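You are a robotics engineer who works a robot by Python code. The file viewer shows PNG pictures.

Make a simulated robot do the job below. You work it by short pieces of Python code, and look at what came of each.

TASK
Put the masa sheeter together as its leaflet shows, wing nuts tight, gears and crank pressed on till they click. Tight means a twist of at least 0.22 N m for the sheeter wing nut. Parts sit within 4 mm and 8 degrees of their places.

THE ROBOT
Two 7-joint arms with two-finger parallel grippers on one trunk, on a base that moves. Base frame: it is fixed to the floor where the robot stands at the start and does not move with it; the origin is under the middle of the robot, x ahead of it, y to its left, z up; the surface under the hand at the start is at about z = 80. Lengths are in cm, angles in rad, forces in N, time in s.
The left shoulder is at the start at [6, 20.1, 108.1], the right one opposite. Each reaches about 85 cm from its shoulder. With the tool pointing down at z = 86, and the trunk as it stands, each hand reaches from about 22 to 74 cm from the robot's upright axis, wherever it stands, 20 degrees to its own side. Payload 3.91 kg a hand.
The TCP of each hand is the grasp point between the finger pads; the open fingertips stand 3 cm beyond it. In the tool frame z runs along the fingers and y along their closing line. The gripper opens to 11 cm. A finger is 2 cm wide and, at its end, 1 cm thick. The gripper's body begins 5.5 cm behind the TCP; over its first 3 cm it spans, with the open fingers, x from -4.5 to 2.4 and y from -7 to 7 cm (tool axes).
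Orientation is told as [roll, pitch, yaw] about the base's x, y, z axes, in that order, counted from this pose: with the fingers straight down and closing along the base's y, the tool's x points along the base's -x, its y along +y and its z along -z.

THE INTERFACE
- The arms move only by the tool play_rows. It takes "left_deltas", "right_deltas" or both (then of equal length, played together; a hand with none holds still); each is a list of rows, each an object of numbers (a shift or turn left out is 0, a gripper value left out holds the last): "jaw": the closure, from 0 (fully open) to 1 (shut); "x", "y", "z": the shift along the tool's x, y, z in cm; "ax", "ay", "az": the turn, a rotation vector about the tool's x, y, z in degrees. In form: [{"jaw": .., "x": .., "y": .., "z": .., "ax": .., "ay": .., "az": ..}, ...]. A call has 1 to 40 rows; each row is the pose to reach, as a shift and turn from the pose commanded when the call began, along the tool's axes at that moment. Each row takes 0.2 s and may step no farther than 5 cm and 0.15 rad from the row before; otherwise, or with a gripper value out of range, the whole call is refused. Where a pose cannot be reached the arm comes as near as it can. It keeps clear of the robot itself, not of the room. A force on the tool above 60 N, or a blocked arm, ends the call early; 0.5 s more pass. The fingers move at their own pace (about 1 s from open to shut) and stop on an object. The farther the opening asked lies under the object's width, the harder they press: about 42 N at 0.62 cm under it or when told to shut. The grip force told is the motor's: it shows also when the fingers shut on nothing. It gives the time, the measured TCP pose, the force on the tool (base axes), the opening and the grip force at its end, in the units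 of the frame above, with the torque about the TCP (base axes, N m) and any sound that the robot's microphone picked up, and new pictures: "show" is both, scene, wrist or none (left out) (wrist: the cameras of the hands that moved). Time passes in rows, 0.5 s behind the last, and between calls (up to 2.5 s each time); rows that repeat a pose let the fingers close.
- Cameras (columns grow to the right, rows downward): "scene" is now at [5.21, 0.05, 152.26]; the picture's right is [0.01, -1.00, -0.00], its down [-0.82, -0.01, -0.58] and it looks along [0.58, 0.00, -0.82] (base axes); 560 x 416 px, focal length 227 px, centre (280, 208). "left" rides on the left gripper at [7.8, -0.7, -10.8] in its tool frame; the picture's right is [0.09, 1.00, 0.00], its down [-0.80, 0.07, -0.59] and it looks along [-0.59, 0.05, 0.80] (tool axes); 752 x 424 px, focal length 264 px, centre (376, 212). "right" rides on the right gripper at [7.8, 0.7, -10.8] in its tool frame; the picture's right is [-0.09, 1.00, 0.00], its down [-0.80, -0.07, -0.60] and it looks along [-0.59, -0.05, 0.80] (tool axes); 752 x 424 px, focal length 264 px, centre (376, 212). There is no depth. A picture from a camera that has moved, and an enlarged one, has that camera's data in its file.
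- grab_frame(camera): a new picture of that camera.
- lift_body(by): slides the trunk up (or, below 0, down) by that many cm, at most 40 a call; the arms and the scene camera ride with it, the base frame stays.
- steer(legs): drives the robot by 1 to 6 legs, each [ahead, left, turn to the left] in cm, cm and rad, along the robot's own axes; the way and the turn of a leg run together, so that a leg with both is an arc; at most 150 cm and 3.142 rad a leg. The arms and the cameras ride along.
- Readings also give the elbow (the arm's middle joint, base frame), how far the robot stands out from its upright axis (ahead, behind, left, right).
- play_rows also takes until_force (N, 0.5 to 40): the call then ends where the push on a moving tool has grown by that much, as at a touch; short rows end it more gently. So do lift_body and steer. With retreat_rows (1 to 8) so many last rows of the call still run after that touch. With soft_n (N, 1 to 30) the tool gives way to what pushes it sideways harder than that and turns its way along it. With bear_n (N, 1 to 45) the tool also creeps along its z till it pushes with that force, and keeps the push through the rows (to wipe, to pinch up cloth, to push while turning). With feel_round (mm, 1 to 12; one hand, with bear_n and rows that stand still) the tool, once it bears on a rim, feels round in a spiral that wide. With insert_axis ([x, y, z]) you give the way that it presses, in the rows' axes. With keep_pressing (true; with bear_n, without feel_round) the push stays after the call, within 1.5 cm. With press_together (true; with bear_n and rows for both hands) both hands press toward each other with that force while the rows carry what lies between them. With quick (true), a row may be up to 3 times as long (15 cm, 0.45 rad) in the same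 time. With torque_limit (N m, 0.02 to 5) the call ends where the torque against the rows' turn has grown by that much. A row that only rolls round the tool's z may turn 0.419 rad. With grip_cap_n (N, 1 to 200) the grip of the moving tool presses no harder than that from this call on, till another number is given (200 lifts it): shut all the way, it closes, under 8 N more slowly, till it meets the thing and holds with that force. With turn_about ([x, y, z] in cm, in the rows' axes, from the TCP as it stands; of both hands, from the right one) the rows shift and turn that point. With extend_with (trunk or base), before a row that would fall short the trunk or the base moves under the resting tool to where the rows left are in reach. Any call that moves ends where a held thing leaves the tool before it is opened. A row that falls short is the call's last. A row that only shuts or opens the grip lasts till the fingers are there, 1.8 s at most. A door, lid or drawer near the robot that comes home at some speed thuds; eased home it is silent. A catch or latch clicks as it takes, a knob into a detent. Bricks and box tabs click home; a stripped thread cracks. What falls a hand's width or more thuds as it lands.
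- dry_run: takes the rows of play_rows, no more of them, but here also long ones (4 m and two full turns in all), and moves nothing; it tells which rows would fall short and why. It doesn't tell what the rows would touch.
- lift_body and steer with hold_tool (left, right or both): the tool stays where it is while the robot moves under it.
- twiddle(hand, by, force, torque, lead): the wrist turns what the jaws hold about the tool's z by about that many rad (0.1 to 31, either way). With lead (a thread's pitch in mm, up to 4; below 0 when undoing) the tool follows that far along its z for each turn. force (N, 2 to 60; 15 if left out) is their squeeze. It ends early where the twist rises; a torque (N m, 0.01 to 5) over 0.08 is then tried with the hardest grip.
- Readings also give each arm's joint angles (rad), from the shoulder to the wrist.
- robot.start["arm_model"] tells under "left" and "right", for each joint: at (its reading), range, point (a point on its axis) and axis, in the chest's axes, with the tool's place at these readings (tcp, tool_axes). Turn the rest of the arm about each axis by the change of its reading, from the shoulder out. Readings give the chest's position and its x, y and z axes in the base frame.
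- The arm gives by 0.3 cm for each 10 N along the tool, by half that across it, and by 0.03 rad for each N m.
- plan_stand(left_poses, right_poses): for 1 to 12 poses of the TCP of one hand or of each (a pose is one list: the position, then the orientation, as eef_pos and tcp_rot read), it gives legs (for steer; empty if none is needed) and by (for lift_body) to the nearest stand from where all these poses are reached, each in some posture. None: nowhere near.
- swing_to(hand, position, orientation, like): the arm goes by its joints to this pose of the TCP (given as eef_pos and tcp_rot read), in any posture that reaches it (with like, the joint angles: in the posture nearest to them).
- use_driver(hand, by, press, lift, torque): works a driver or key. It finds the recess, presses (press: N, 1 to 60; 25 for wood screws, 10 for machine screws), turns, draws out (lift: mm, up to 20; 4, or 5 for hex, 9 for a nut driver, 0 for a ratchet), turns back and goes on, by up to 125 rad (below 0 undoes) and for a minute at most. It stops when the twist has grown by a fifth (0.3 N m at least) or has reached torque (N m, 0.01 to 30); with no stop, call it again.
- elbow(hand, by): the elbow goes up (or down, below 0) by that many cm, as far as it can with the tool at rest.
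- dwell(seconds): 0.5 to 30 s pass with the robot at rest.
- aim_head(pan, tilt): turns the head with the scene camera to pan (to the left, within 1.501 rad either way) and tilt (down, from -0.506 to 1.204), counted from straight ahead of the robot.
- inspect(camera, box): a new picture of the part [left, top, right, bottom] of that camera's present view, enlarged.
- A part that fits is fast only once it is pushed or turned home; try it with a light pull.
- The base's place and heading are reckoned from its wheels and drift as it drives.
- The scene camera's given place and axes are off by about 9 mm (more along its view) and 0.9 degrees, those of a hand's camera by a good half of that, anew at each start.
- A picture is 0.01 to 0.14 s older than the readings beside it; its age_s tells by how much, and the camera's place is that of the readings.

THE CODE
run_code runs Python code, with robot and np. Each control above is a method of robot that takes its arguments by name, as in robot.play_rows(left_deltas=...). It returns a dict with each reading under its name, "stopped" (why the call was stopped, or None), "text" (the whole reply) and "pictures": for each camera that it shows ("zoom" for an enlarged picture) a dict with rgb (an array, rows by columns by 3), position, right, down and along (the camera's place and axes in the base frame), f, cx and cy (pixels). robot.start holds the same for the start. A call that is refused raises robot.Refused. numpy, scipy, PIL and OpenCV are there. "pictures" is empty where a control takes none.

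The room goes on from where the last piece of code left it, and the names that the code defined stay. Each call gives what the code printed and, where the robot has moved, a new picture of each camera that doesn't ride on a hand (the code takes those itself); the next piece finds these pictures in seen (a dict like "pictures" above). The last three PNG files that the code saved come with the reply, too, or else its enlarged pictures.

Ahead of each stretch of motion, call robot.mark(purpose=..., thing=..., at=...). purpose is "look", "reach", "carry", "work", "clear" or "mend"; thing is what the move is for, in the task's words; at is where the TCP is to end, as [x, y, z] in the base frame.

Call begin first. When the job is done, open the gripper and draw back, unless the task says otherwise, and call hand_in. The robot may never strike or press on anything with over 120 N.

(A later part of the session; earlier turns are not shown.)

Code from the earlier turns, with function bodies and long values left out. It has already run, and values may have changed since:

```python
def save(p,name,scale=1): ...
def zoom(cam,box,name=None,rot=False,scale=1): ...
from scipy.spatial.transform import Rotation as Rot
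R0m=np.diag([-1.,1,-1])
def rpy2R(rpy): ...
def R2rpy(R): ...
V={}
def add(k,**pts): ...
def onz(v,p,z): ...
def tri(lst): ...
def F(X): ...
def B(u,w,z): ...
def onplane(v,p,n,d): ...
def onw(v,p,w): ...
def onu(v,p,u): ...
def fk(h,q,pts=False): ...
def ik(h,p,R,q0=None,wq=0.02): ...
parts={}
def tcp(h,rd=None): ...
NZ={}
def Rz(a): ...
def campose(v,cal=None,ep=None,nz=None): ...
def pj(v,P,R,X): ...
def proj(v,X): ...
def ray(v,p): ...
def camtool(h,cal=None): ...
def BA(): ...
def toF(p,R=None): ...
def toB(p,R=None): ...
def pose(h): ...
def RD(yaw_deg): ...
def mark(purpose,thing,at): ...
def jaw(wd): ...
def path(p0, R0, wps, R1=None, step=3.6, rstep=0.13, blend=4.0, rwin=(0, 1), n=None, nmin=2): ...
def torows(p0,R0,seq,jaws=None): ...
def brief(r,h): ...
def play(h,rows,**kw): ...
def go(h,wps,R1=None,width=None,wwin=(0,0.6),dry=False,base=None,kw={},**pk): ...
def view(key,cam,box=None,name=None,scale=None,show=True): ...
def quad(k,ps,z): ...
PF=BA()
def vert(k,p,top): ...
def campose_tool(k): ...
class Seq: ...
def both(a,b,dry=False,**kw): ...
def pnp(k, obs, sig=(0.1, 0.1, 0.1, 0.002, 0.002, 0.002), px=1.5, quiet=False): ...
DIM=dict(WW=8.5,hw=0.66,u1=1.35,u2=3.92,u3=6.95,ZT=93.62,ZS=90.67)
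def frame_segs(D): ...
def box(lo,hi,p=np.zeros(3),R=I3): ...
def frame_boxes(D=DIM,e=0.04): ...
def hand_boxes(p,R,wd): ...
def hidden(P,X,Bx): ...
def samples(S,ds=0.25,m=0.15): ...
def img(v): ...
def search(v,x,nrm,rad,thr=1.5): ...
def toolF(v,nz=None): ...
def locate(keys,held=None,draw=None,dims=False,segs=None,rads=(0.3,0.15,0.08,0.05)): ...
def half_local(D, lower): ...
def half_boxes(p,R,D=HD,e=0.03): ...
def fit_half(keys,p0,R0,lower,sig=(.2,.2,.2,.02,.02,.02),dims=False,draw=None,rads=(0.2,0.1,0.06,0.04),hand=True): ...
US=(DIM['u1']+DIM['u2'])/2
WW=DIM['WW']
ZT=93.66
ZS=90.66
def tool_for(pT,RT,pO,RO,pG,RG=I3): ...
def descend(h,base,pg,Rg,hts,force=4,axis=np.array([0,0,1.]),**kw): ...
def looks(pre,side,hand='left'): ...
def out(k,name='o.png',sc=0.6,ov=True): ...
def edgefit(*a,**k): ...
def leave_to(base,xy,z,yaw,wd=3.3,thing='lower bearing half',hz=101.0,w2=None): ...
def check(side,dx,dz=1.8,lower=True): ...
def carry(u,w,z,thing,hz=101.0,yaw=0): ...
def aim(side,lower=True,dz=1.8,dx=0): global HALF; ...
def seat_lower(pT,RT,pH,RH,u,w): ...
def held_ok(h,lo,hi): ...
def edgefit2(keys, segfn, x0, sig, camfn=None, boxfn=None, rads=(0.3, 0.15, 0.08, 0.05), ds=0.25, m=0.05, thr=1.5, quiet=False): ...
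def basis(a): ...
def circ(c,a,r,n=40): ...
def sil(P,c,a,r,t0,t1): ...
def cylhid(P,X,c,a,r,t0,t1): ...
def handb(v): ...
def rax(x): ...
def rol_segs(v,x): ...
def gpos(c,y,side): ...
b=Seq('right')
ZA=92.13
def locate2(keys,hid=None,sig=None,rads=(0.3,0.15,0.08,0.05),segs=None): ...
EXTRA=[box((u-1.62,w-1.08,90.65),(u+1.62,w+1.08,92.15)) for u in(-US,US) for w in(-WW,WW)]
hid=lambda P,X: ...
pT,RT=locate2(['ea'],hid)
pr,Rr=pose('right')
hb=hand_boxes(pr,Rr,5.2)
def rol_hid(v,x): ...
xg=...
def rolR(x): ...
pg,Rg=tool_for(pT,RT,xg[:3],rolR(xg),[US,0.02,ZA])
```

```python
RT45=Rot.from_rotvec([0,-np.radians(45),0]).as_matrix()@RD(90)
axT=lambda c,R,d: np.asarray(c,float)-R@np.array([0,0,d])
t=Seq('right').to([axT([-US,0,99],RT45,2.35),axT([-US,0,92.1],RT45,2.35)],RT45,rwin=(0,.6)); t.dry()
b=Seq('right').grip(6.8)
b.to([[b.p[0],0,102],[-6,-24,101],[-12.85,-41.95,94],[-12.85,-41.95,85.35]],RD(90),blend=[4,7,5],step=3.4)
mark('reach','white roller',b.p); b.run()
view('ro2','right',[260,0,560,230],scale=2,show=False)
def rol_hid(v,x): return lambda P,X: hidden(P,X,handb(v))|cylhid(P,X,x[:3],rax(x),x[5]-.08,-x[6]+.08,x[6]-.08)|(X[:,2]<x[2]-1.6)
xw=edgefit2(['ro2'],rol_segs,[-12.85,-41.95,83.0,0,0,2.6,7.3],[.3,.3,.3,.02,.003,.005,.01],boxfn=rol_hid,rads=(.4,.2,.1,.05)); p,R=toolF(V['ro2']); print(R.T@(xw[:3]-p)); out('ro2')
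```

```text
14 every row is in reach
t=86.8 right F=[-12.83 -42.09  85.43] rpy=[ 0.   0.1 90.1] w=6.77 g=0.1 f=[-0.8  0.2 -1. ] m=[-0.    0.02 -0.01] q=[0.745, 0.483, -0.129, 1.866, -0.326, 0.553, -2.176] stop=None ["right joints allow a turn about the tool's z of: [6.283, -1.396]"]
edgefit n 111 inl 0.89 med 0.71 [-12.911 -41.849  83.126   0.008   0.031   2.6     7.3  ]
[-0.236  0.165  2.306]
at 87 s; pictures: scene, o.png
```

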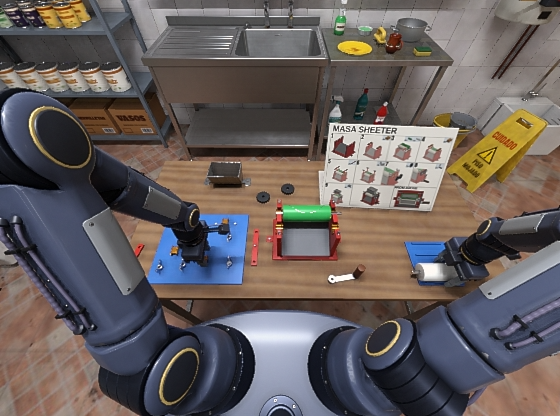

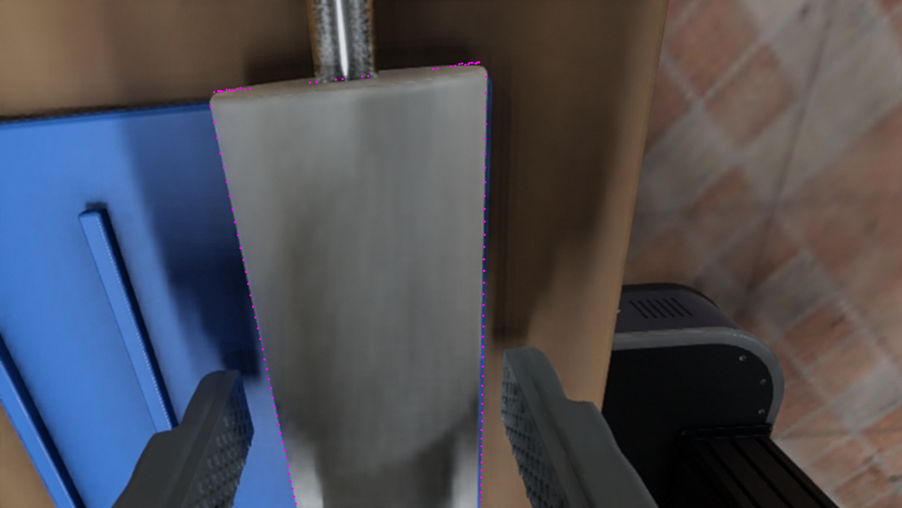

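```python
b=Seq('right').by([-0.1,0.1,-0.2],n=1).grip(0); b.run(grip_cap_n=28); held_ok('right',5.0,5.3)
RT47=Rot.from_rotvec([0,-np.radians(47),0]).as_matrix()@RD(90)
b=Seq('right',(b.p,b.R)); pe=axT([-US-0.05,0,97.9],RT47,2.2); mark('carry','white roller',axT([-US,0,ZA],RT47,2.2))
b.to([b.p+[0,0,12],[-8,-27,103.5],pe+[0,0,4],pe],RT47,blend=[7,7,3.5],step=3.0,rwin=(0.25,0.85)); b.dry(); b.run()
view('ea','right',[200,0,560,203],scale=2,show=False); view('es','scene',[260,195,360,269],show=False); out('ea','o.png',.7); out('es','o2.png',.8)
```

```text
t=88.3 right F=[-12.88 -41.9   85.26] rpy=[ 0.6 -0.1 90.1] w=5.12 g=24.8 f=[-2.3 -0.4 -0.2] m=[-0.04  0.04 -0.01] q=[0.742, 0.487, -0.133, 1.868, -0.33, 0.553, -2.171] stop=None ["right joints allow a turn about the tool's z of: [6.283, -1.396]"]
26 every row is in reach
t=93.8 right F=[-4.32  0.23 99.22] rpy=[-46.9   0.2  90. ] w=5.11 g=25.1 f=[ 0.9 -0.1 -4.5] m=[0.01 0.09 0.  ] q=[-0.024, 0.552, 0.714, 2.433, -1.941, 1.058, 0.611] stop=None ["right joints allow a turn about the tool's z of: [2.793, -3.665]"]
at 94 s; pictures: scene, o.png, o2.png
```

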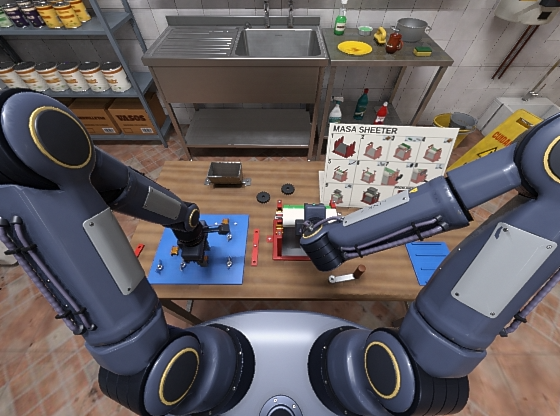

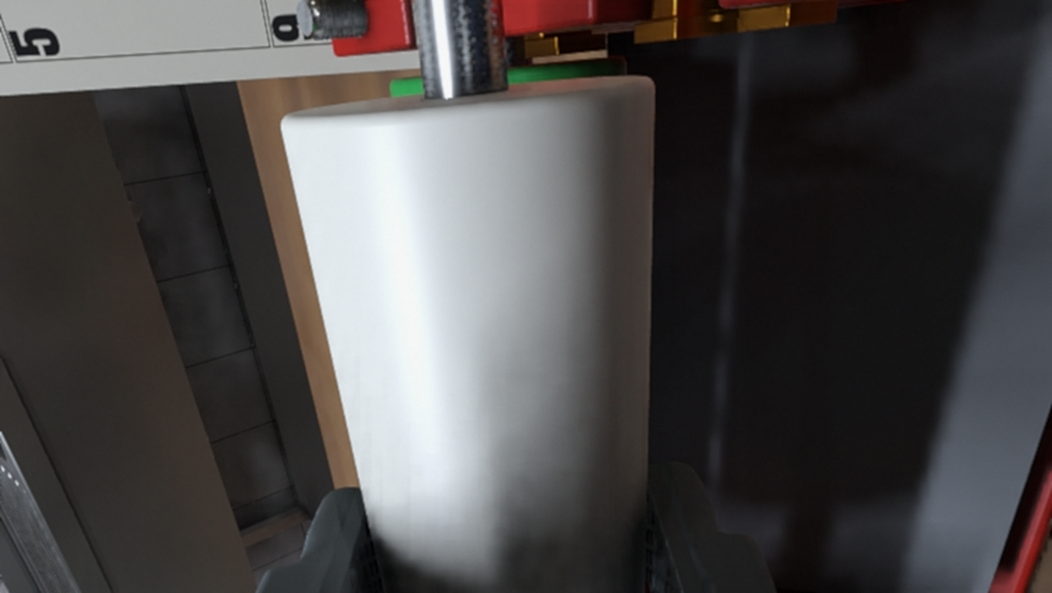

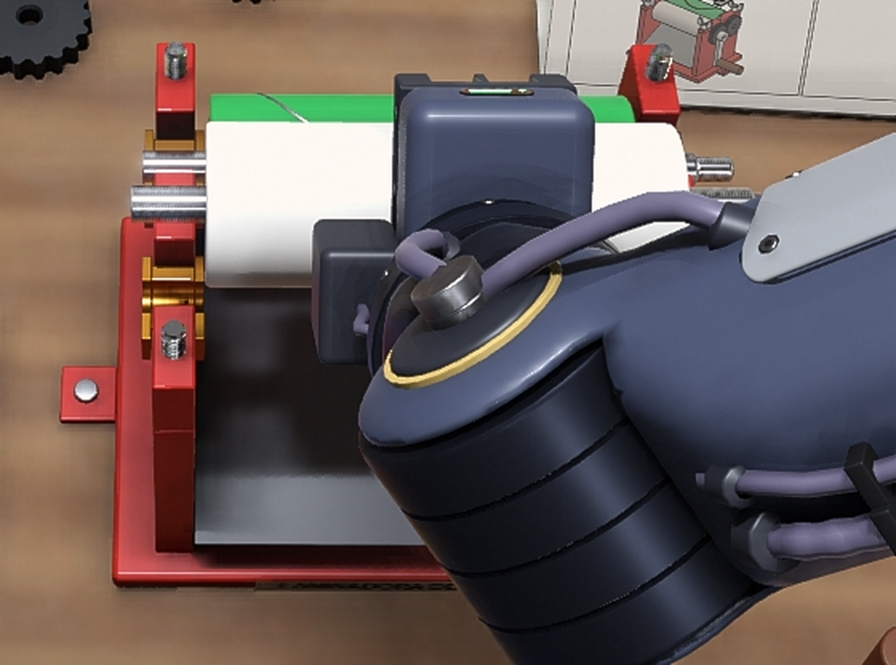

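```python
EY=np.array([0,1.,0]); GR=np.array([US,0.02,ZA])
cw=np.array([-2.7,0.2,97.7])
hid=lambda P,X: cylhid(P,X,cw,EY,2.75,-7.45,7.45)|cylhid(P,X,cw,EY,.75,-13,10)|cylhid(P,X,GR,EY,2.65,-7.35,7.35)|cylhid(P,X,GR,EY,.65,-11.4,9.7)
view('eb','right',[250,0,500,100],scale=2,show=False); view('ec','right',[520,0,752,260],scale=2,show=False)
pT,RT=locate2(['eb','ec'],hid)
arm=hand_boxes(pT,RT,5.2)+[box((-6,-7,-28),(6,7,-5),pT,RT),box((-40,-50,99),(-12,0,125))]
locate2(['es'],lambda P,X:hid(P,X)|hidden(P,X,arm))
def rol_hid(v,x): return lambda P,X: hidden(P,X,hand_boxes(pT,RT,5.2)+(arm if v['cam']=='scene' else []))|cylhid(P,X,x[:3],rax(x),x[5]-.08,-x[6]+.08,x[6]-.08)
xw=edgefit2(['ea','es'],rol_segs,[*cw,0,0,2.585,7.28],[.3,.3,.3,.01,.02,.01,.02],boxfn=rol_hid,rads=(.3,.15,.08,.05)); print(RT.T@(xw[:3]-pT))
out('eb','o.png',.7); out('es','o2.png',.8); out('ea','o3.png',.6)
```

```text
edgefit n 109 inl 0.94 med 0.68 [ 0.011 -0.199  0.161  0.001 -0.     0.001]
tool [-4.319  0.021 99.321] [-46.85   0.19  89.92] reading [-4.322  0.226 99.22 ]
edgefit n 218 inl 0.9 med 0.83 [-0.001 -0.191 -0.742  0.004 -0.006  0.   ]
edgefit n 203 inl 0.96 med 0.36 [-2.698  0.187 97.797 -0.005 -0.005  2.587  7.343]
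[-0.174  0.004  2.224]
at 94 s; pictures: o.png, o2.png, o3.png
```

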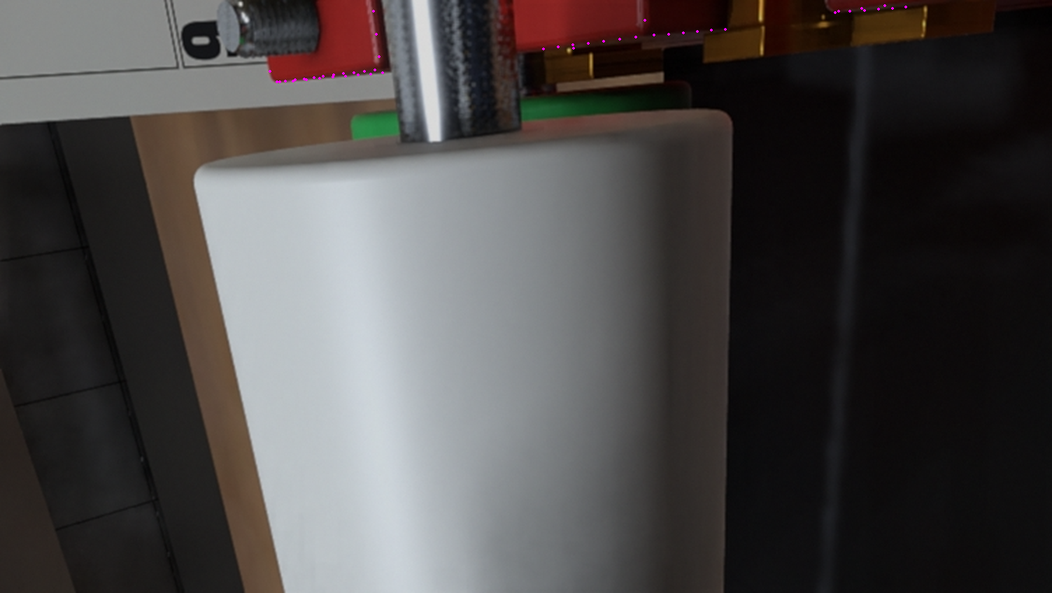

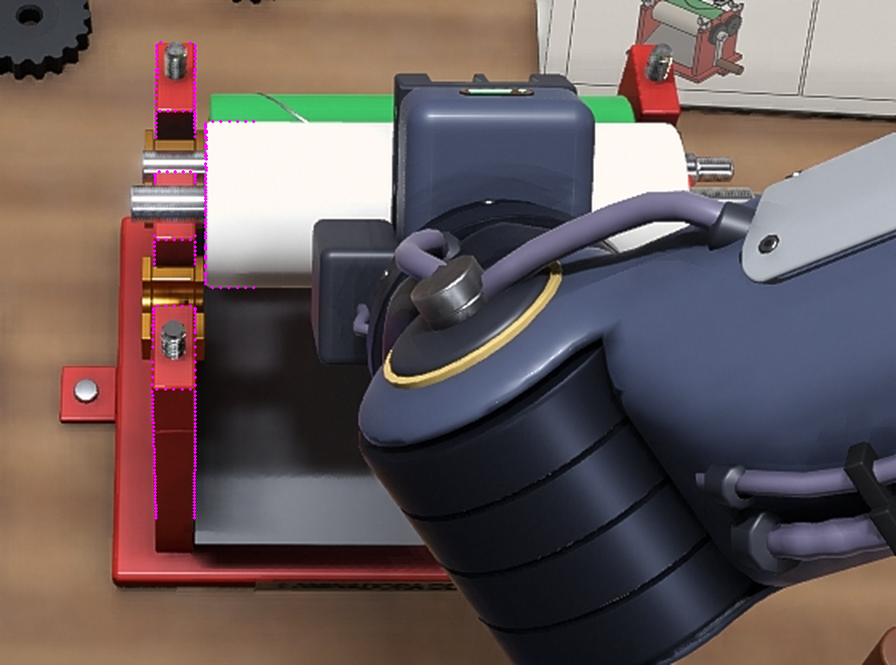

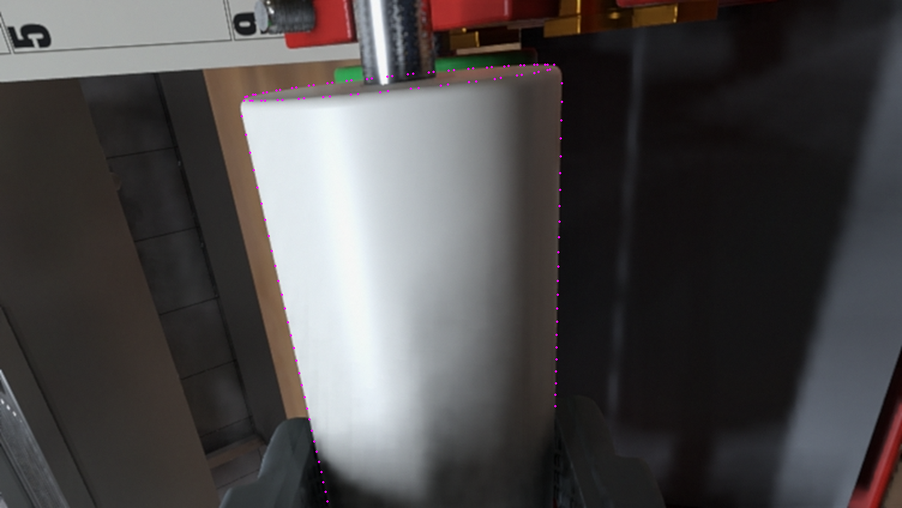

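```python
xw2=xw.copy(); xw2[3]*=.6; xw2[4]*=.6
pg,Rg=tool_for(pT,RT,xw[:3],rolR(xw2),[-US-0.03,0.0,ZA])
mark('carry','white roller',pg)
r=descend('right',(pT,RT),pg,Rg,[5.3,4.8,4.3,3.8,3.35,2.95,2.6,2.25,1.8,1.35,0.95,0.65,0.4,0.2,0.05,-0.1,-0.2],force=5); print(pg)
view('ea','right',[200,0,560,203],scale=2,show=False); view('es','scene',[260,195,360,269],show=False); out('ea','o.png',.6); out('es','o2.png',.7)
```

```text
t=98.1 right F=[-4.21  0.08 93.71] rpy=[-46.7  -0.1  90. ] w=5.11 g=24.9 f=[-0.9 -0.2 -4.2] m=[-0.01  0.08  0.01] q=[-0.019, 0.777, 0.599, 2.454, -2.201, 1.175, 0.791] stop=stopped in row 17 (right hand): the force on the tool changed by as much as was asked; the commanded pose now lies on the row's line, as far along as the tool got ["right joints allow a turn about the tool's z of: [2.967, -4.887]", "stopped in row 17 (right hand): the force on the tool changed by as much as was asked; the commanded pose now lies on the row's line, as far along as the tool got"]
[-4.292 -0.176 93.654]
at 98 s; pictures: scene, o.png, o2.png
```

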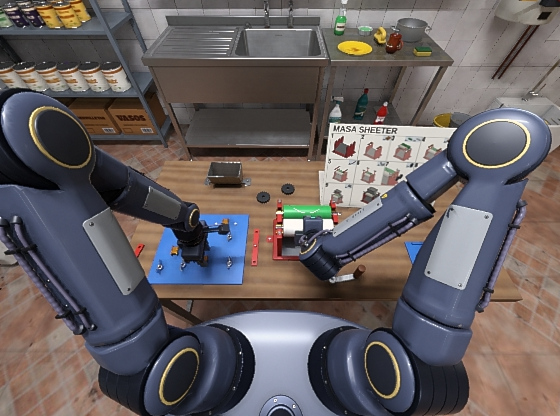

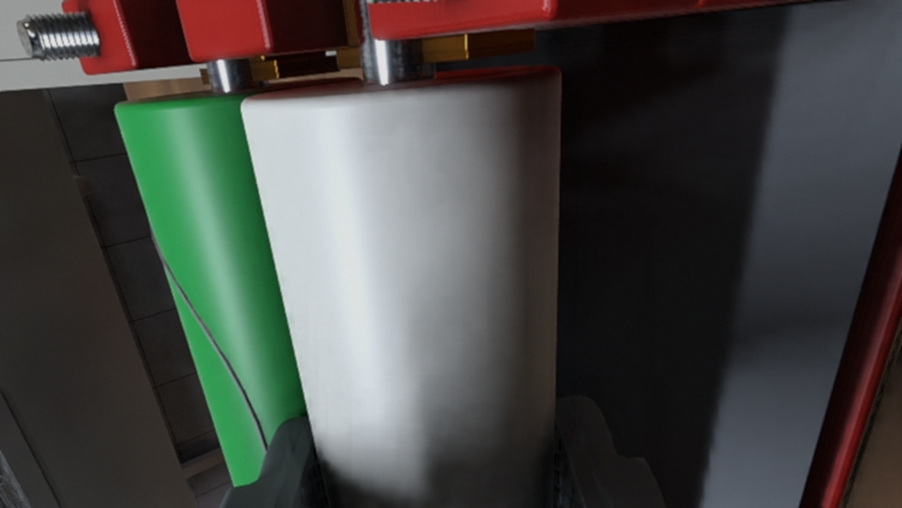

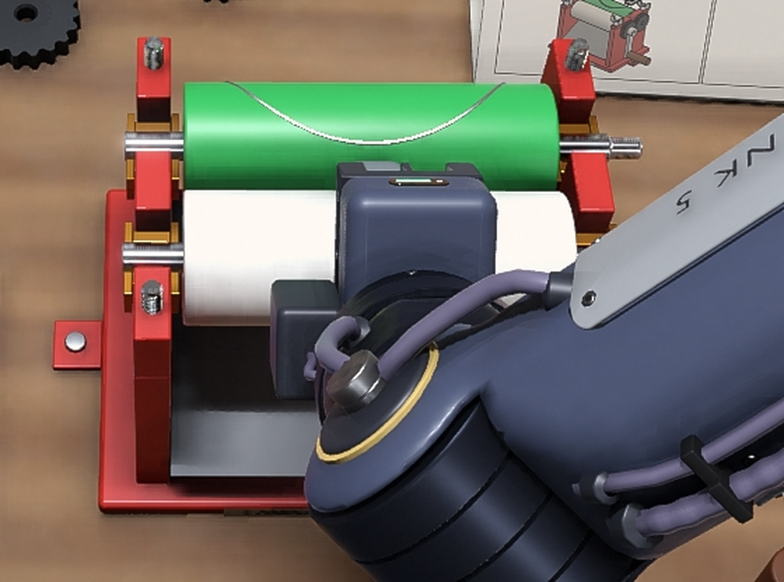

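```python
RP=rpy2R([np.radians(30),0,0])
b=Seq('right').grip(6.8); p1=b.p-b.R[:,2]*3.0
b.to([p1,p1+[0,0,7.5],[-6,-20,104],[-5,-37,101]],RP,blend=[1.2,4,8],rwin=(0.3,1),step=3.0); mark('clear','white roller',b.p); b.dry(); b.run()
view('f','left',scale=1.5,show=False); view('f2','left',[290,100,480,230],scale=2,show=False); out('f','o.png',1)
view('es','scene',[260,195,360,269],show=False); out('es','o2.png',.7)
```

```text
30 every row is in reach
t=105.4 right F=[ -4.9  -37.14 100.85] rpy=[30.  -0.2  0.2] w=6.85 g=0.0 f=[0.4 0.3 0.9] m=[-0.   -0.01 -0.01] q=[0.724, 0.424, 0.007, 1.435, 0.127, 1.401, -0.763] stop=None ["right joints allow a turn about the tool's z of: [4.363, -2.443]"]
at 105 s; pictures: scene, o.png, o2.png
```

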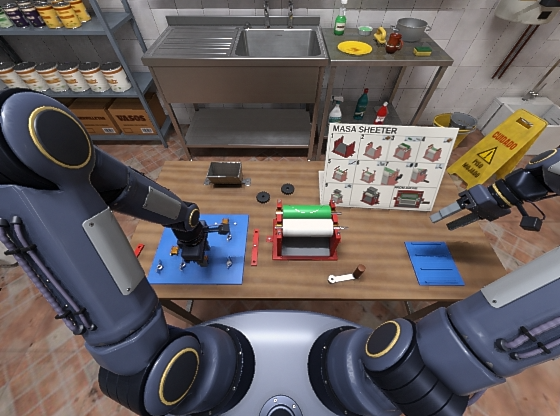

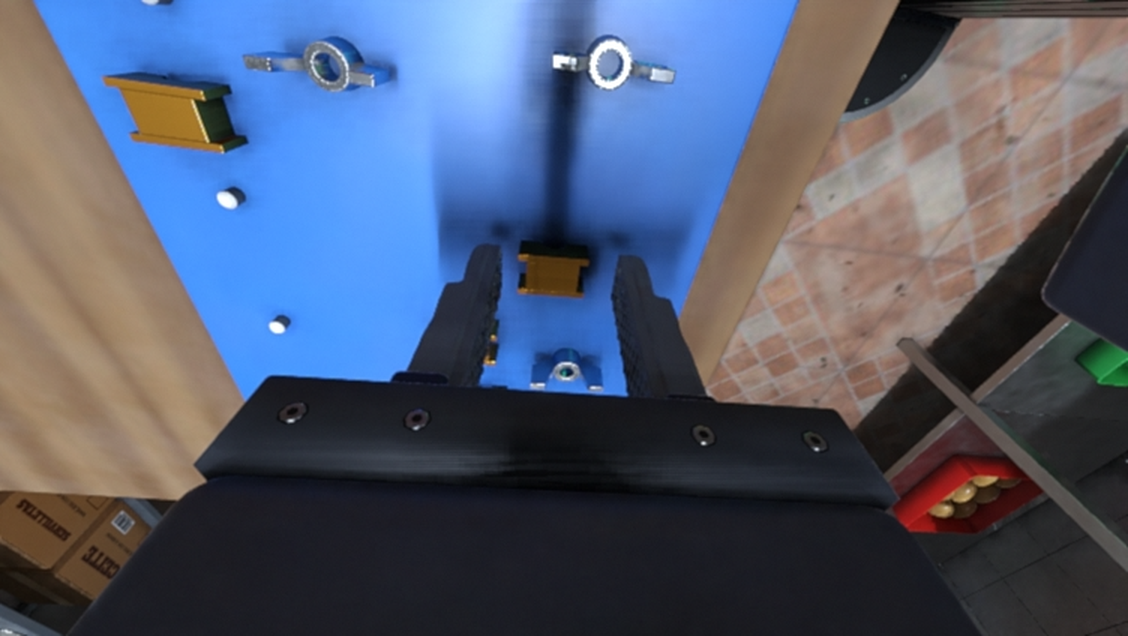

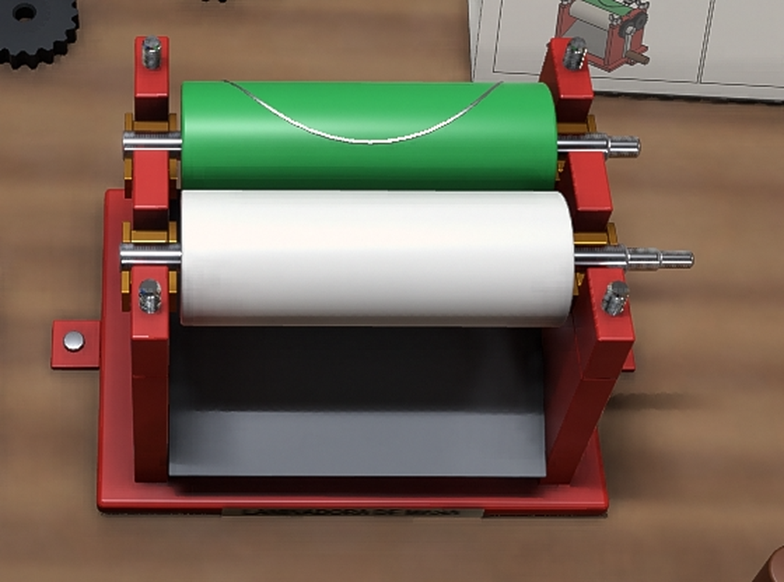

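```python
pnp('f',[('f',PF[n],p) for n,p in dict(n1=(327,65),n2=(609,63),n3=(566,372),p2=(227,199),p3=(278,326)).items()],sig=(.15,.15,.15,.002,.002,.002))
OFF=1.6; DEP=0.7
def pick_upper(n,key,side):
    c,y=parts[n]; pH,RH=fit_half([key],np.r_[c,82.07],Rz(np.radians(y)),False,sig=(.25,.25,.12,.002,.002,.03),draw=[key],rads=(.3,.15,.07,.04)); y=np.degrees(np.arctan2(RH[1,0],RH[0,0]))
    g=gpos(pH,y,side); base=toolF(V[key]); print('tool',base[0]); z=pH[2]+3-DEP
    mark('reach','upper bearing half',[*g,z])
    return Seq('left',base).to([[*g,z+1.4],[*g,z]],RD(y-90*side),blend=1,n=5).grip(0)
s=pick_upper('U1','f2',-1); out('f2','o.png',.6)
s.run(); view('g','left',[300,125,450,225],scale=2,show=False); out('g','o2.png',.6)
```

```text
pnp [ 0.111 -0.159  0.063] [-0.353 -0.445 -1.499] res [-0.1  0.6  0.6  0.6  0.6 -0.3 -0.6 -1.  -1.3 -0.7]
edgefit n 212 inl 1.0 med 0.4 [-0.061  0.091 -0.043 -0.    -0.    -0.003]
half [-8.702 33.175 82.027] [-0.   -0.02  1.85]
tool [-8.798 31.48  87.314]
t=108.6 left F=[-8.68 31.72 84.33] rpy=[-0.1 -0.1 91.9] w=3.15 g=8.5 f=[ 0.  -0.6  0.8] m=[-0.01 -0.05  0.  ] q=[-0.194, 0.641, -0.426, 2.229, -0.365, 0.276, 1.813] stop=None ["left joints allow a turn about the tool's z of: [5.585, -2.618]"]
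at 109 s; pictures: scene, o.png, o2.png
```

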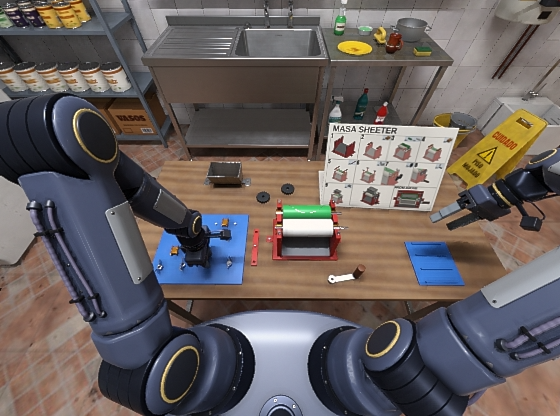

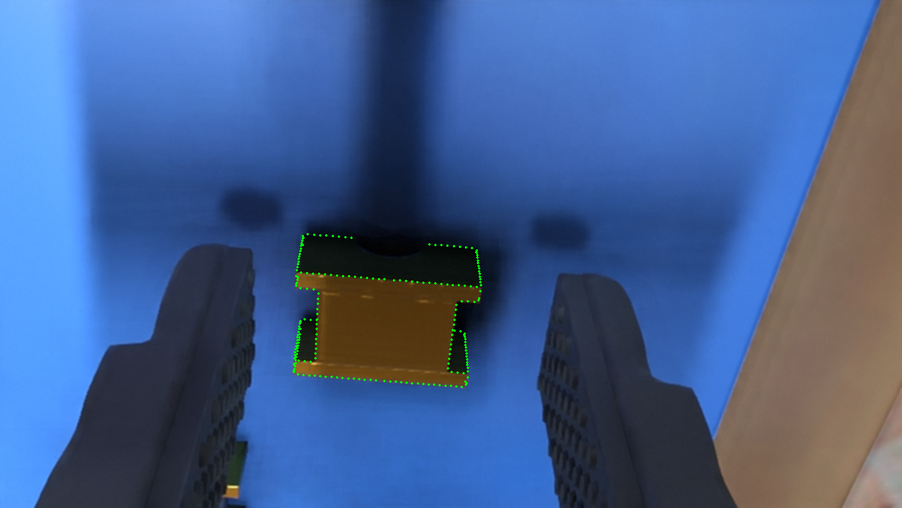

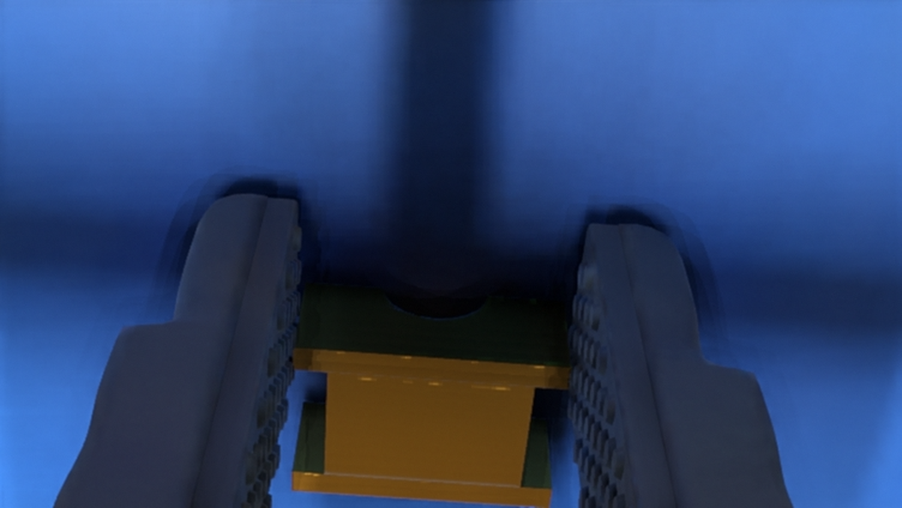

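```python
WR=np.array([-US,0.02,ZA])
def rolhid(P,X): return cylhid(P,X,WR,EY,2.68,-7.38,7.38)|cylhid(P,X,WR,EY,.68,-12.7,9.75)|cylhid(P,X,GR,EY,2.68,-7.38,7.38)|cylhid(P,X,GR,EY,.68,-11.4,9.75)
RHT=Rz(np.pi/2).T  # placeholder, the half's axes are set from the tool below
def aim_up(inh=(-1.55,0,2.3),sig=(.25,.1,.15,.04,.04,.04)):
    view('ca','left',[205,70,545,260],scale=2,show=False); view('cc','left',[312,150,437,230],scale=2,show=False)
    p0,R0=toolF(V['ca']); hb=[box((inh[0]-1.2,-1.7,inh[2]-.2),(inh[0]+1.2,1.7,inh[2]+1.7),p0,R0)]
    pT,RT=locate2(['ca'],lambda P,X: rolhid(P,X)|hidden(P,X,hb))
    y=np.degrees(R2rpy(RT)[2]); Rh=RT@R0m@Rz(-np.sign(y)*np.pi/2)
    pH,RH=fit_half(['cc'],pT+RT@np.array(inh),Rh,False,sig=sig,draw=['cc']); print('in hand',RT.T@(pH-pT)); return pT,RT,pH,RH
carry(US,-WW-1.55,98.9,'upper bearing half',hz=102,yaw=90); pT,RT,pH,RH=aim_up(); out('ca','o.png',.8); out('cc','o2.png',.6)
```

```text
t=113.3 left F=[  2.52 -10.08  98.93] rpy=[ 0.3  0.1 89.9] w=3.15 g=7.6 f=[0.  0.4 0.3] m=[-0.03 -0.02  0.  ] q=[-0.848, 1.108, -0.161, 1.061, -0.108, 1.222, 2.389] stop=None ["left joints allow a turn about the tool's z of: [5.76, -1.047]"]
edgefit n 113 inl 0.9 med 0.19 [ 0.083 -0.252  0.084 -0.001  0.001  0.003]
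tool [  2.762 -10.297  99.009] [ 0.29  0.14 90.12] reading [  2.522 -10.077  98.93 ]
edgefit n 213 inl 1.0 med 0.31 [-0.004  0.065 -0.01  -0.007 -0.001 -0.001]
half [ 2.742 -8.688 96.695] [-0.56  0.23  0.04]
in hand [-1.615  0.004  2.31 ]
at 113 s; pictures: scene, o.png, o2.png
```

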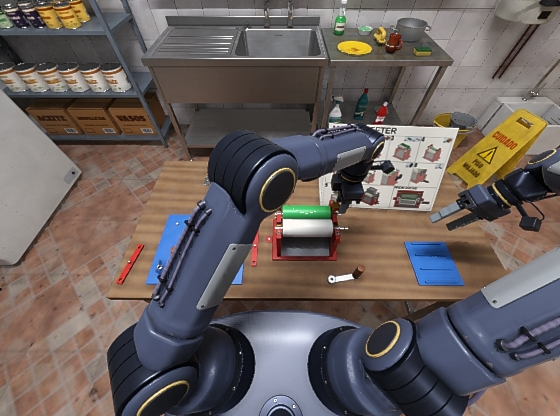

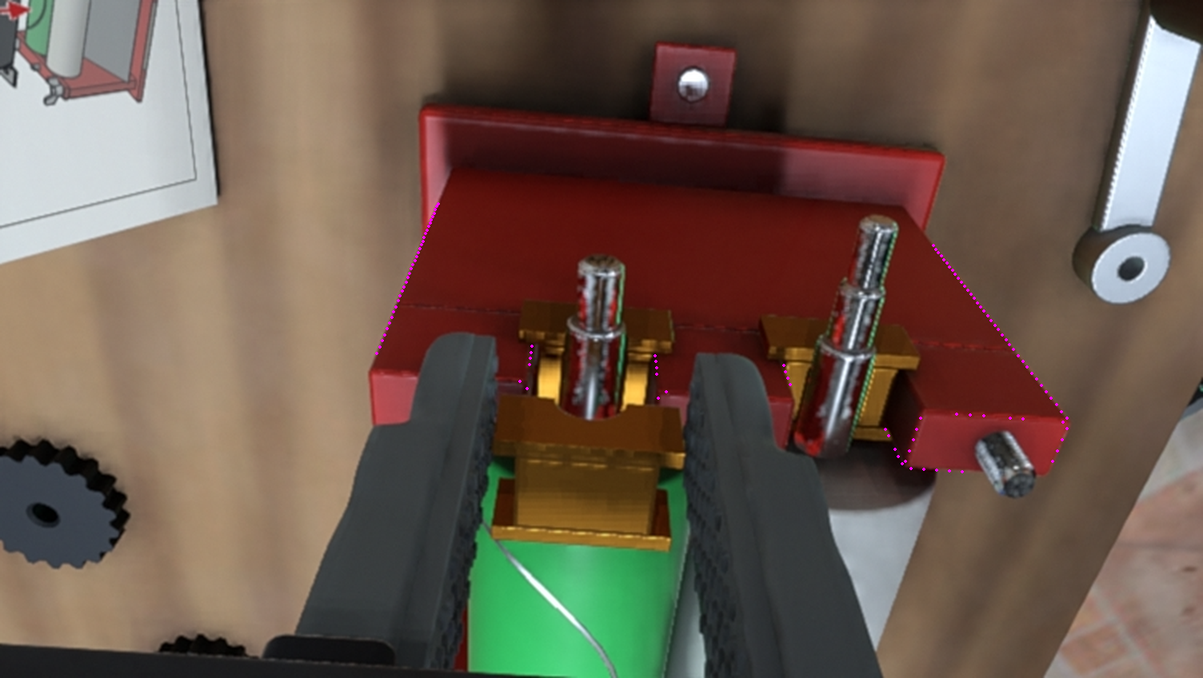

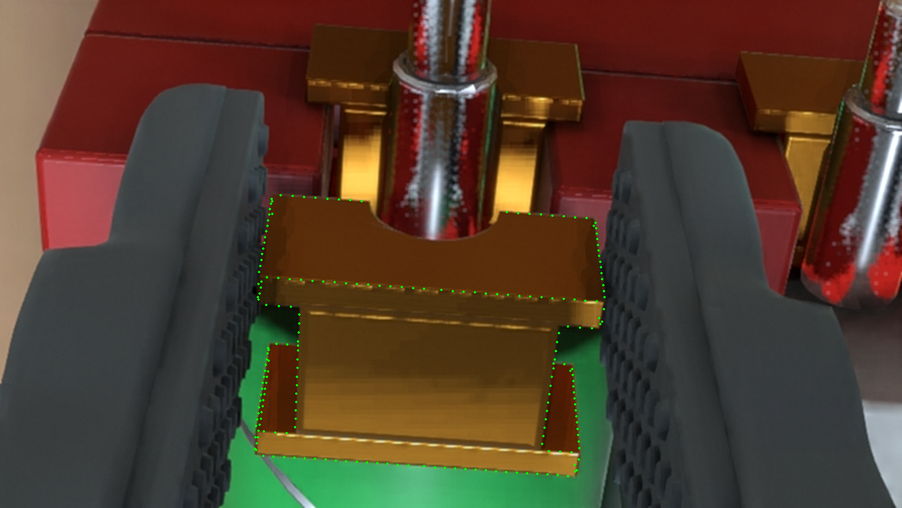

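```python
def base_segs(x):
    ub,wb,zb,zw=x[:4]; S=[]
    c=[(-ub,-wb),(ub,-wb),(ub,wb),(-ub,wb)]
    for i in range(4): S.append((c[i]+(zb,),c[(i+1)%4]+(zb,)))
    for s in(-1,1):
        for w_ in(s*(WW+DIM['hw']),):
            S.append(((-DIM['u3'],w_,zw),(DIM['u3'],w_,zw))); S.append(((-DIM['u3'],w_,ZS),(-DIM['u2'],w_,ZS))); S.append(((DIM['u3'],w_,ZS),(DIM['u2'],w_,ZS)));S.append(((-DIM['u1'],w_,ZS),(DIM['u1'],w_,ZS)))
    return np.array(S,float)
print(onz('ca',(527,130),81),onz('ca',(1180,194),81),onw('ca',(566,211),-9.18) if False else onplane('ca',(566,211),EY,-9.18),onplane('ca',(1130,258),EY,-9.18))
print(onz('b3',(640,452),81),onz('b4',(1052,2),81),onz('s2',(405,623),81),onz('s2',(857,624),81),onz('s2',(411,341),81))
view('es','scene',[290,165,383,234],show=False); out('es','o.png',1)
view('er','right',[420,60,620,200],scale=2,show=False); out('er','o2.png',.8)
```

```text
[  7.82  -10.936  81.   ] [ -7.695 -10.839  81.   ] [ 6.931 -9.18  81.047] [-6.981 -9.18  80.855]
[  7.721 -10.703  81.   ] [-7.853 10.391 81.   ] [-8.208 10.693 81.   ] [ -8.185 -10.664  81.   ] [ 7.628 10.728 81.   ]
at 113 s; pictures: o.png, o2.png
```

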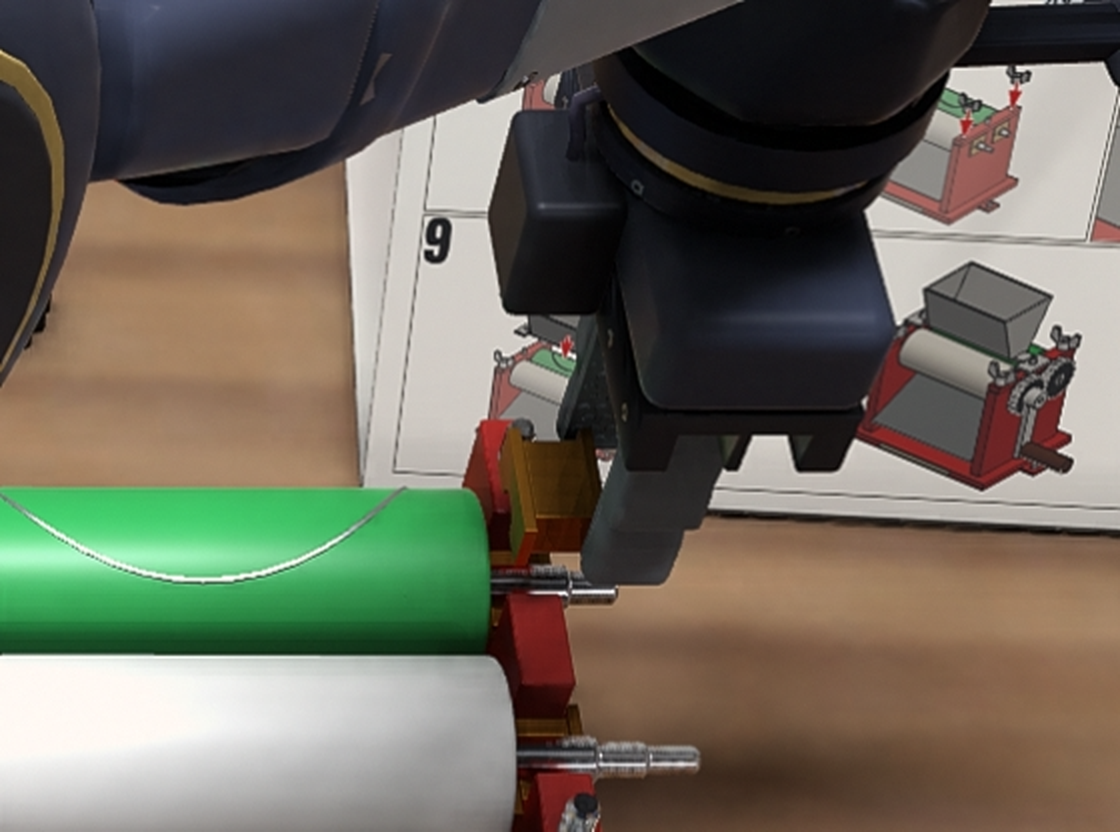

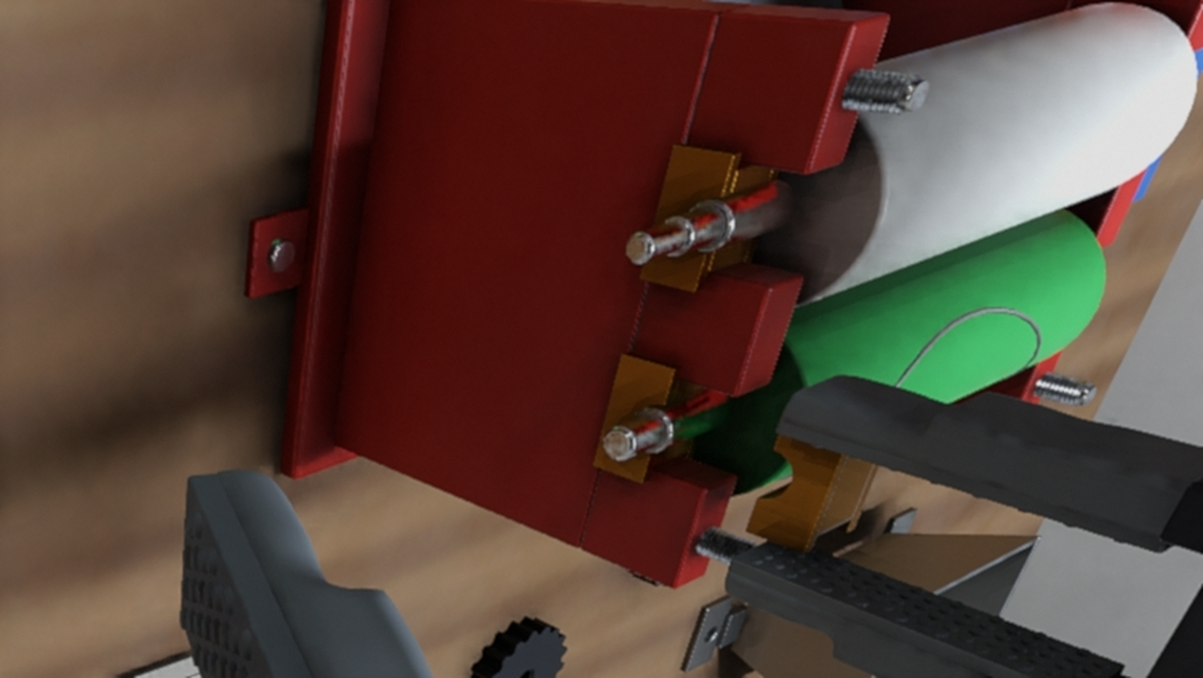

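```python
def hand_boxes(p,R,wd):
    Bx=[box((-4.5,-7,-9),(2.6,7,-5.3),p,R)]
    for s in(-1,1):
        y=sorted([s*(wd/2-.03),s*(wd/2+1.0)]); Bx.append(box((-1.02,y[0],0),(1.02,y[1],3.05),p,R))
        y=sorted([s*(wd/2-.03),s*(wd/2+1.45)]); Bx.append(box((-1.05,y[0],-6),(1.05,y[1],0.6),p,R))
    return Bx
def rolhid(P,X): return cylhid(P,X,WR,EY,2.66,-7.36,7.36)|cylhid(P,X,WR,EY,.66,-12.7,9.75)|cylhid(P,X,GR,EY,2.66,-7.36,7.36)|cylhid(P,X,GR,EY,.66,-11.4,9.75)
def wall_extra():
    S=[]
    for s in(-1,1):
        w_=s*(WW+DIM['hw']); S+=[((-DIM['u3'],w_,ZS),(-4.3,w_,ZS)),((DIM['u3'],w_,ZS),(4.3,w_,ZS)),((-1,w_,ZS),(1,w_,ZS))]
        for u0 in(-DIM['u3'],DIM['u3']): S.append(((u0,w_,84),(u0,w_,81.2)))
    return np.array(S,float)
SEG=np.concatenate([frame_segs(DIM),wall_extra()])
def aim_up(inh=(-1.55,0,2.3),sig=(.25,.1,.15,.04,.04,.04),new=True):
    if new:
        view('ca','left',[205,70,545,260],scale=2,show=False); view('cc','left',[312,150,437,230],scale=2,show=False)
    for k in('ca','cc'): V[k].pop('ov',None)
    p0,R0=toolF(V['ca']); y=np.degrees(R2rpy(R0)[2]); Rh=R0@R0m@Rz(-np.sign(y)*np.pi/2)
    pH,RH=fit_half(['cc'],p0+R0@np.array(inh),Rh,False,sig=sig,draw=['cc']); ph,Rh=R0.T@(pH-p0),R0.T@RH
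    key=('left',V['ca']['t'])
    for rads in[(0.3,0.15),(0.1,0.06,0.04)]:
        p0,R0=toolF(V['ca']); hb=[box((-1.66,-1.12,-1.54),(1.66,1.12,.06),p0+R0@ph,R0@Rh)]
        S=SEG; bx=lambda v,x:(lambda P,X: hidden(P,X,frame_boxes()+EXTRA+hb+hand_boxes(*toolF(v,{key:x}),v['rd']['left_gripper_width']))|rolhid(P,X))
        V['ca'].pop('ov',None)
        x=edgefit2(['ca','cc'],lambda v,x:S,np.zeros(6),[.2]*3+[.002]*3,lambda v,x:campose(v,nz={key:x}),bx,rads=(0.3,0.15,0.08,0.05) if rads[0]>.2 else (.3,.15,.08,.05,.04),m=.12,ds=.15,thr=1.0); NZ[key]=x
    pT,RT=toolF(V['ca']); pH,RH=pT+RT@ph,RT@Rh
    print('tool',pT,np.degrees(R2rpy(RT)).round(2),'HALF',pH,Rot.from_matrix(RH).as_euler('xyz',degrees=True).round(2),'in hand',ph); return pT,RT,pH,RH
pT,RT,pH,RH=aim_up(new=False); out('ca','o.png',.8); out('cc','o2.png',.6)
```

```text
edgefit n 213 inl 1.0 med 0.31 [-0.004  0.065 -0.01  -0.007 -0.001 -0.001]
half [ 2.742 -8.688 96.695] [-0.56  0.23  0.04]
edgefit n 392 inl 0.92 med 0.43 [ 0.039 -0.245  0.1   -0.001  0.001  0.001]
edgefit n 383 inl 0.97 med 0.41 [ 0.04  -0.254  0.092 -0.001  0.001  0.001]
tool [  2.741 -10.302  99.014] [ 0.25  0.15 90.02] HALF [ 2.727 -8.693 96.7  ] [-0.57  0.18 -0.05] in hand [-1.615  0.004  2.31 ]
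at 113 s; pictures: o.png, o2.png
```

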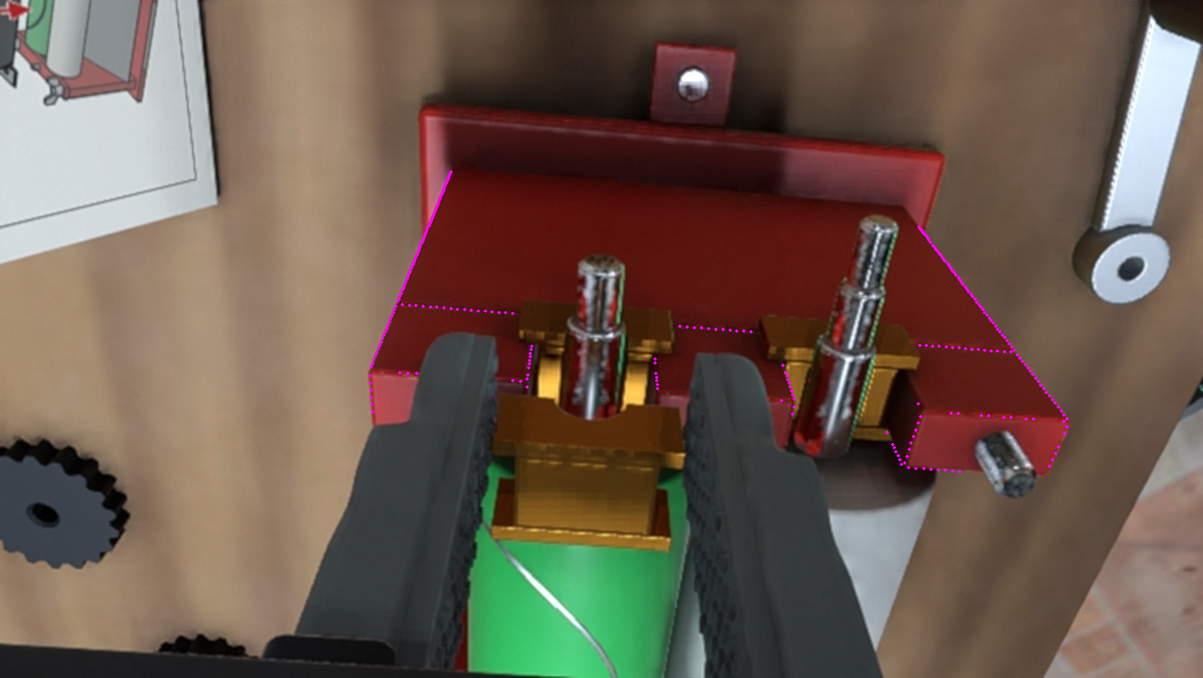

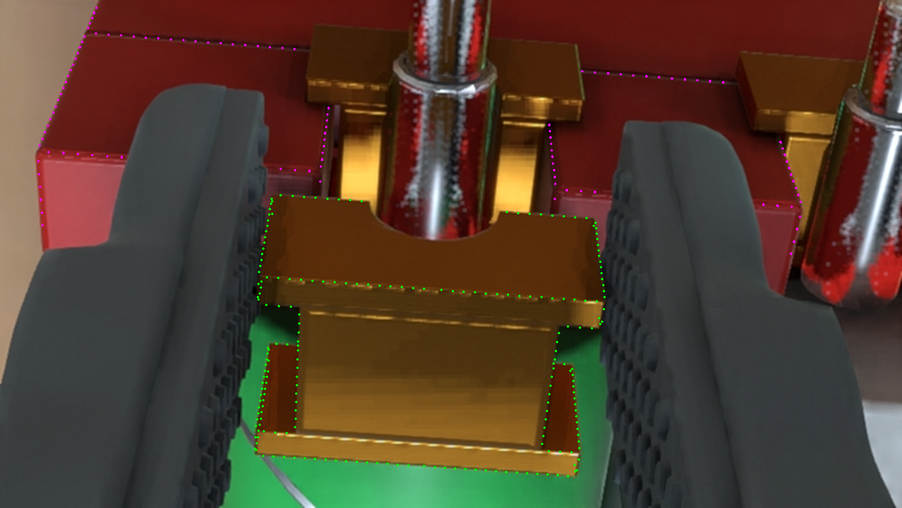

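```python
def seat_upper(pT,RT,pH,RH,u,w,force=4):
    dep=3-(RT.T@(pH-pT))[2]; zt=ZT+0.1+dep
    Rm=Rot.from_rotvec(Rot.from_matrix(RH).as_rotvec()*np.array([.7,.7,1])).as_matrix()
    pg,Rg=tool_for(pT,RT,pH,Rm,[u,w,zt]); h0=pH[2]-zt
    mark('carry','upper bearing half',pg)
    r=descend('left',(pT,RT),pg,Rg,[h0-0.12,(h0+1.7)/2,1.65,1.3,1.0,0.8,0.62,0.45,0.28,0.12,0],force=force); print('goal',pg,zt); return r
r=seat_upper(pT,RT,pH,RH,2.65,-8.49); pT,RT,pH,RH=aim_up((-1.61,0,2.31)); out('cc','o2.png',.6)
```

```text
t=116.3 left F=[ 2.55 -9.87 96.9 ] rpy=[-0.1 -0.3 90. ] w=3.15 g=8.0 f=[ 0.5  0.1 -1.2] m=[0.   0.   0.01] q=[-0.85, 1.127, -0.169, 1.096, -0.113, 1.171, 2.395] stop=stopped in row 11 (left hand): the force on the tool changed by as much as was asked; the commanded pose now lies on the row's line, as far along as the tool got ["left joints allow a turn about the tool's z of: [5.76, -1.047]", "stopped in row 11 (left hand): the force on the tool changed by as much as was asked; the commanded pose now lies on the row's line, as far along as the tool got"]
goal [  2.661 -10.115  96.753] 94.45028837236244
edgefit n 210 inl 0.99 med 0.57 [ 0.004 -0.057  0.083 -0.014 -0.001 -0.001]
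half [ 2.535 -8.3   94.634] [-0.39 -0.2  -0.15]
edgefit n 307 inl 0.94 med 0.41 [ 0.075 -0.227  0.119 -0.001  0.     0.001]
edgefit n 294 inl 0.96 med 0.39 [ 0.085 -0.232  0.105 -0.     0.     0.001]
tool [  2.593 -10.103  96.955] [-0.13 -0.38 89.98] HALF [ 2.602 -8.535 94.738] [-0.4  -0.17 -0.07] in hand [-1.553 -0.004  2.227]
at 116 s; pictures: scene, o2.png
```

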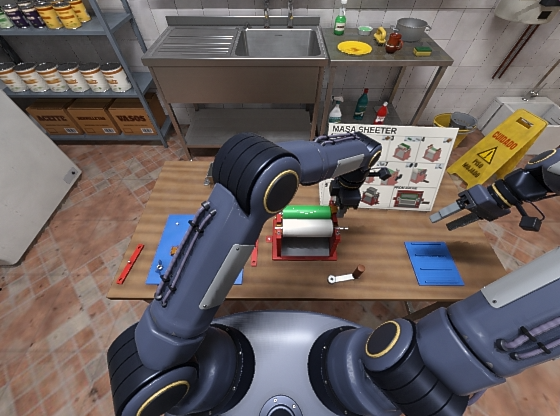

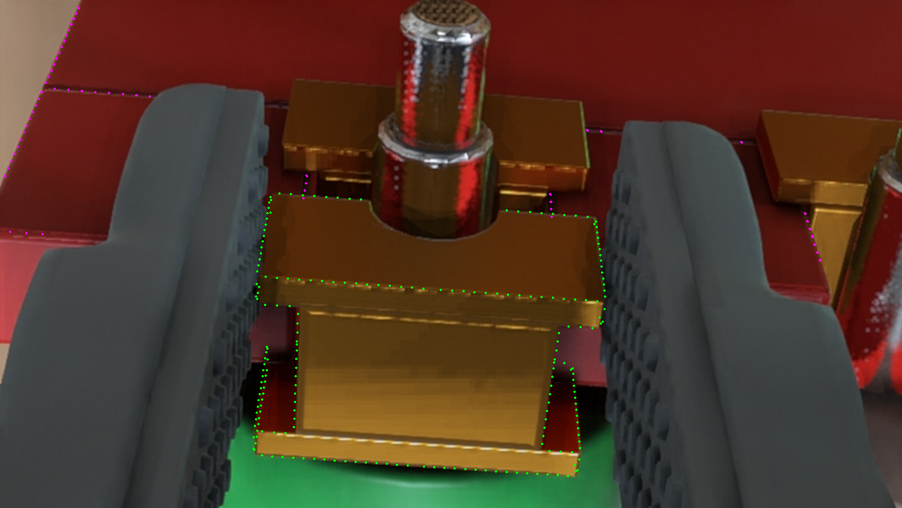

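```python
def release_up(wd=4.4):
    mark('clear','upper bearing half',pose('left')[0]); Seq('left').grip(wd).run()
    view('cc','left',[312,150,437,230],scale=2,show=False); NZ[('left',V['cc']['t'])]=NZ[('left',V['ca']['t'])]; out('cc','o2.png',.6)
    view('er','right',[440,70,600,170],scale=2,show=False); out('er','o3.png',.6)
release_up()
```

```text
t=117.0 left F=[ 2.55 -9.88 96.92] rpy=[-0.1 -0.5 90.1] w=4.35 g=0.1 f=[-0.5 -0.4 -0.5] m=[-0.03 -0.01 -0.02] q=[-0.85, 1.127, -0.169, 1.094, -0.113, 1.173, 2.395] stop=None ["left joints allow a turn about the tool's z of: [5.76, -1.047]"]
at 117 s; pictures: scene, o2.png, o3.png
```

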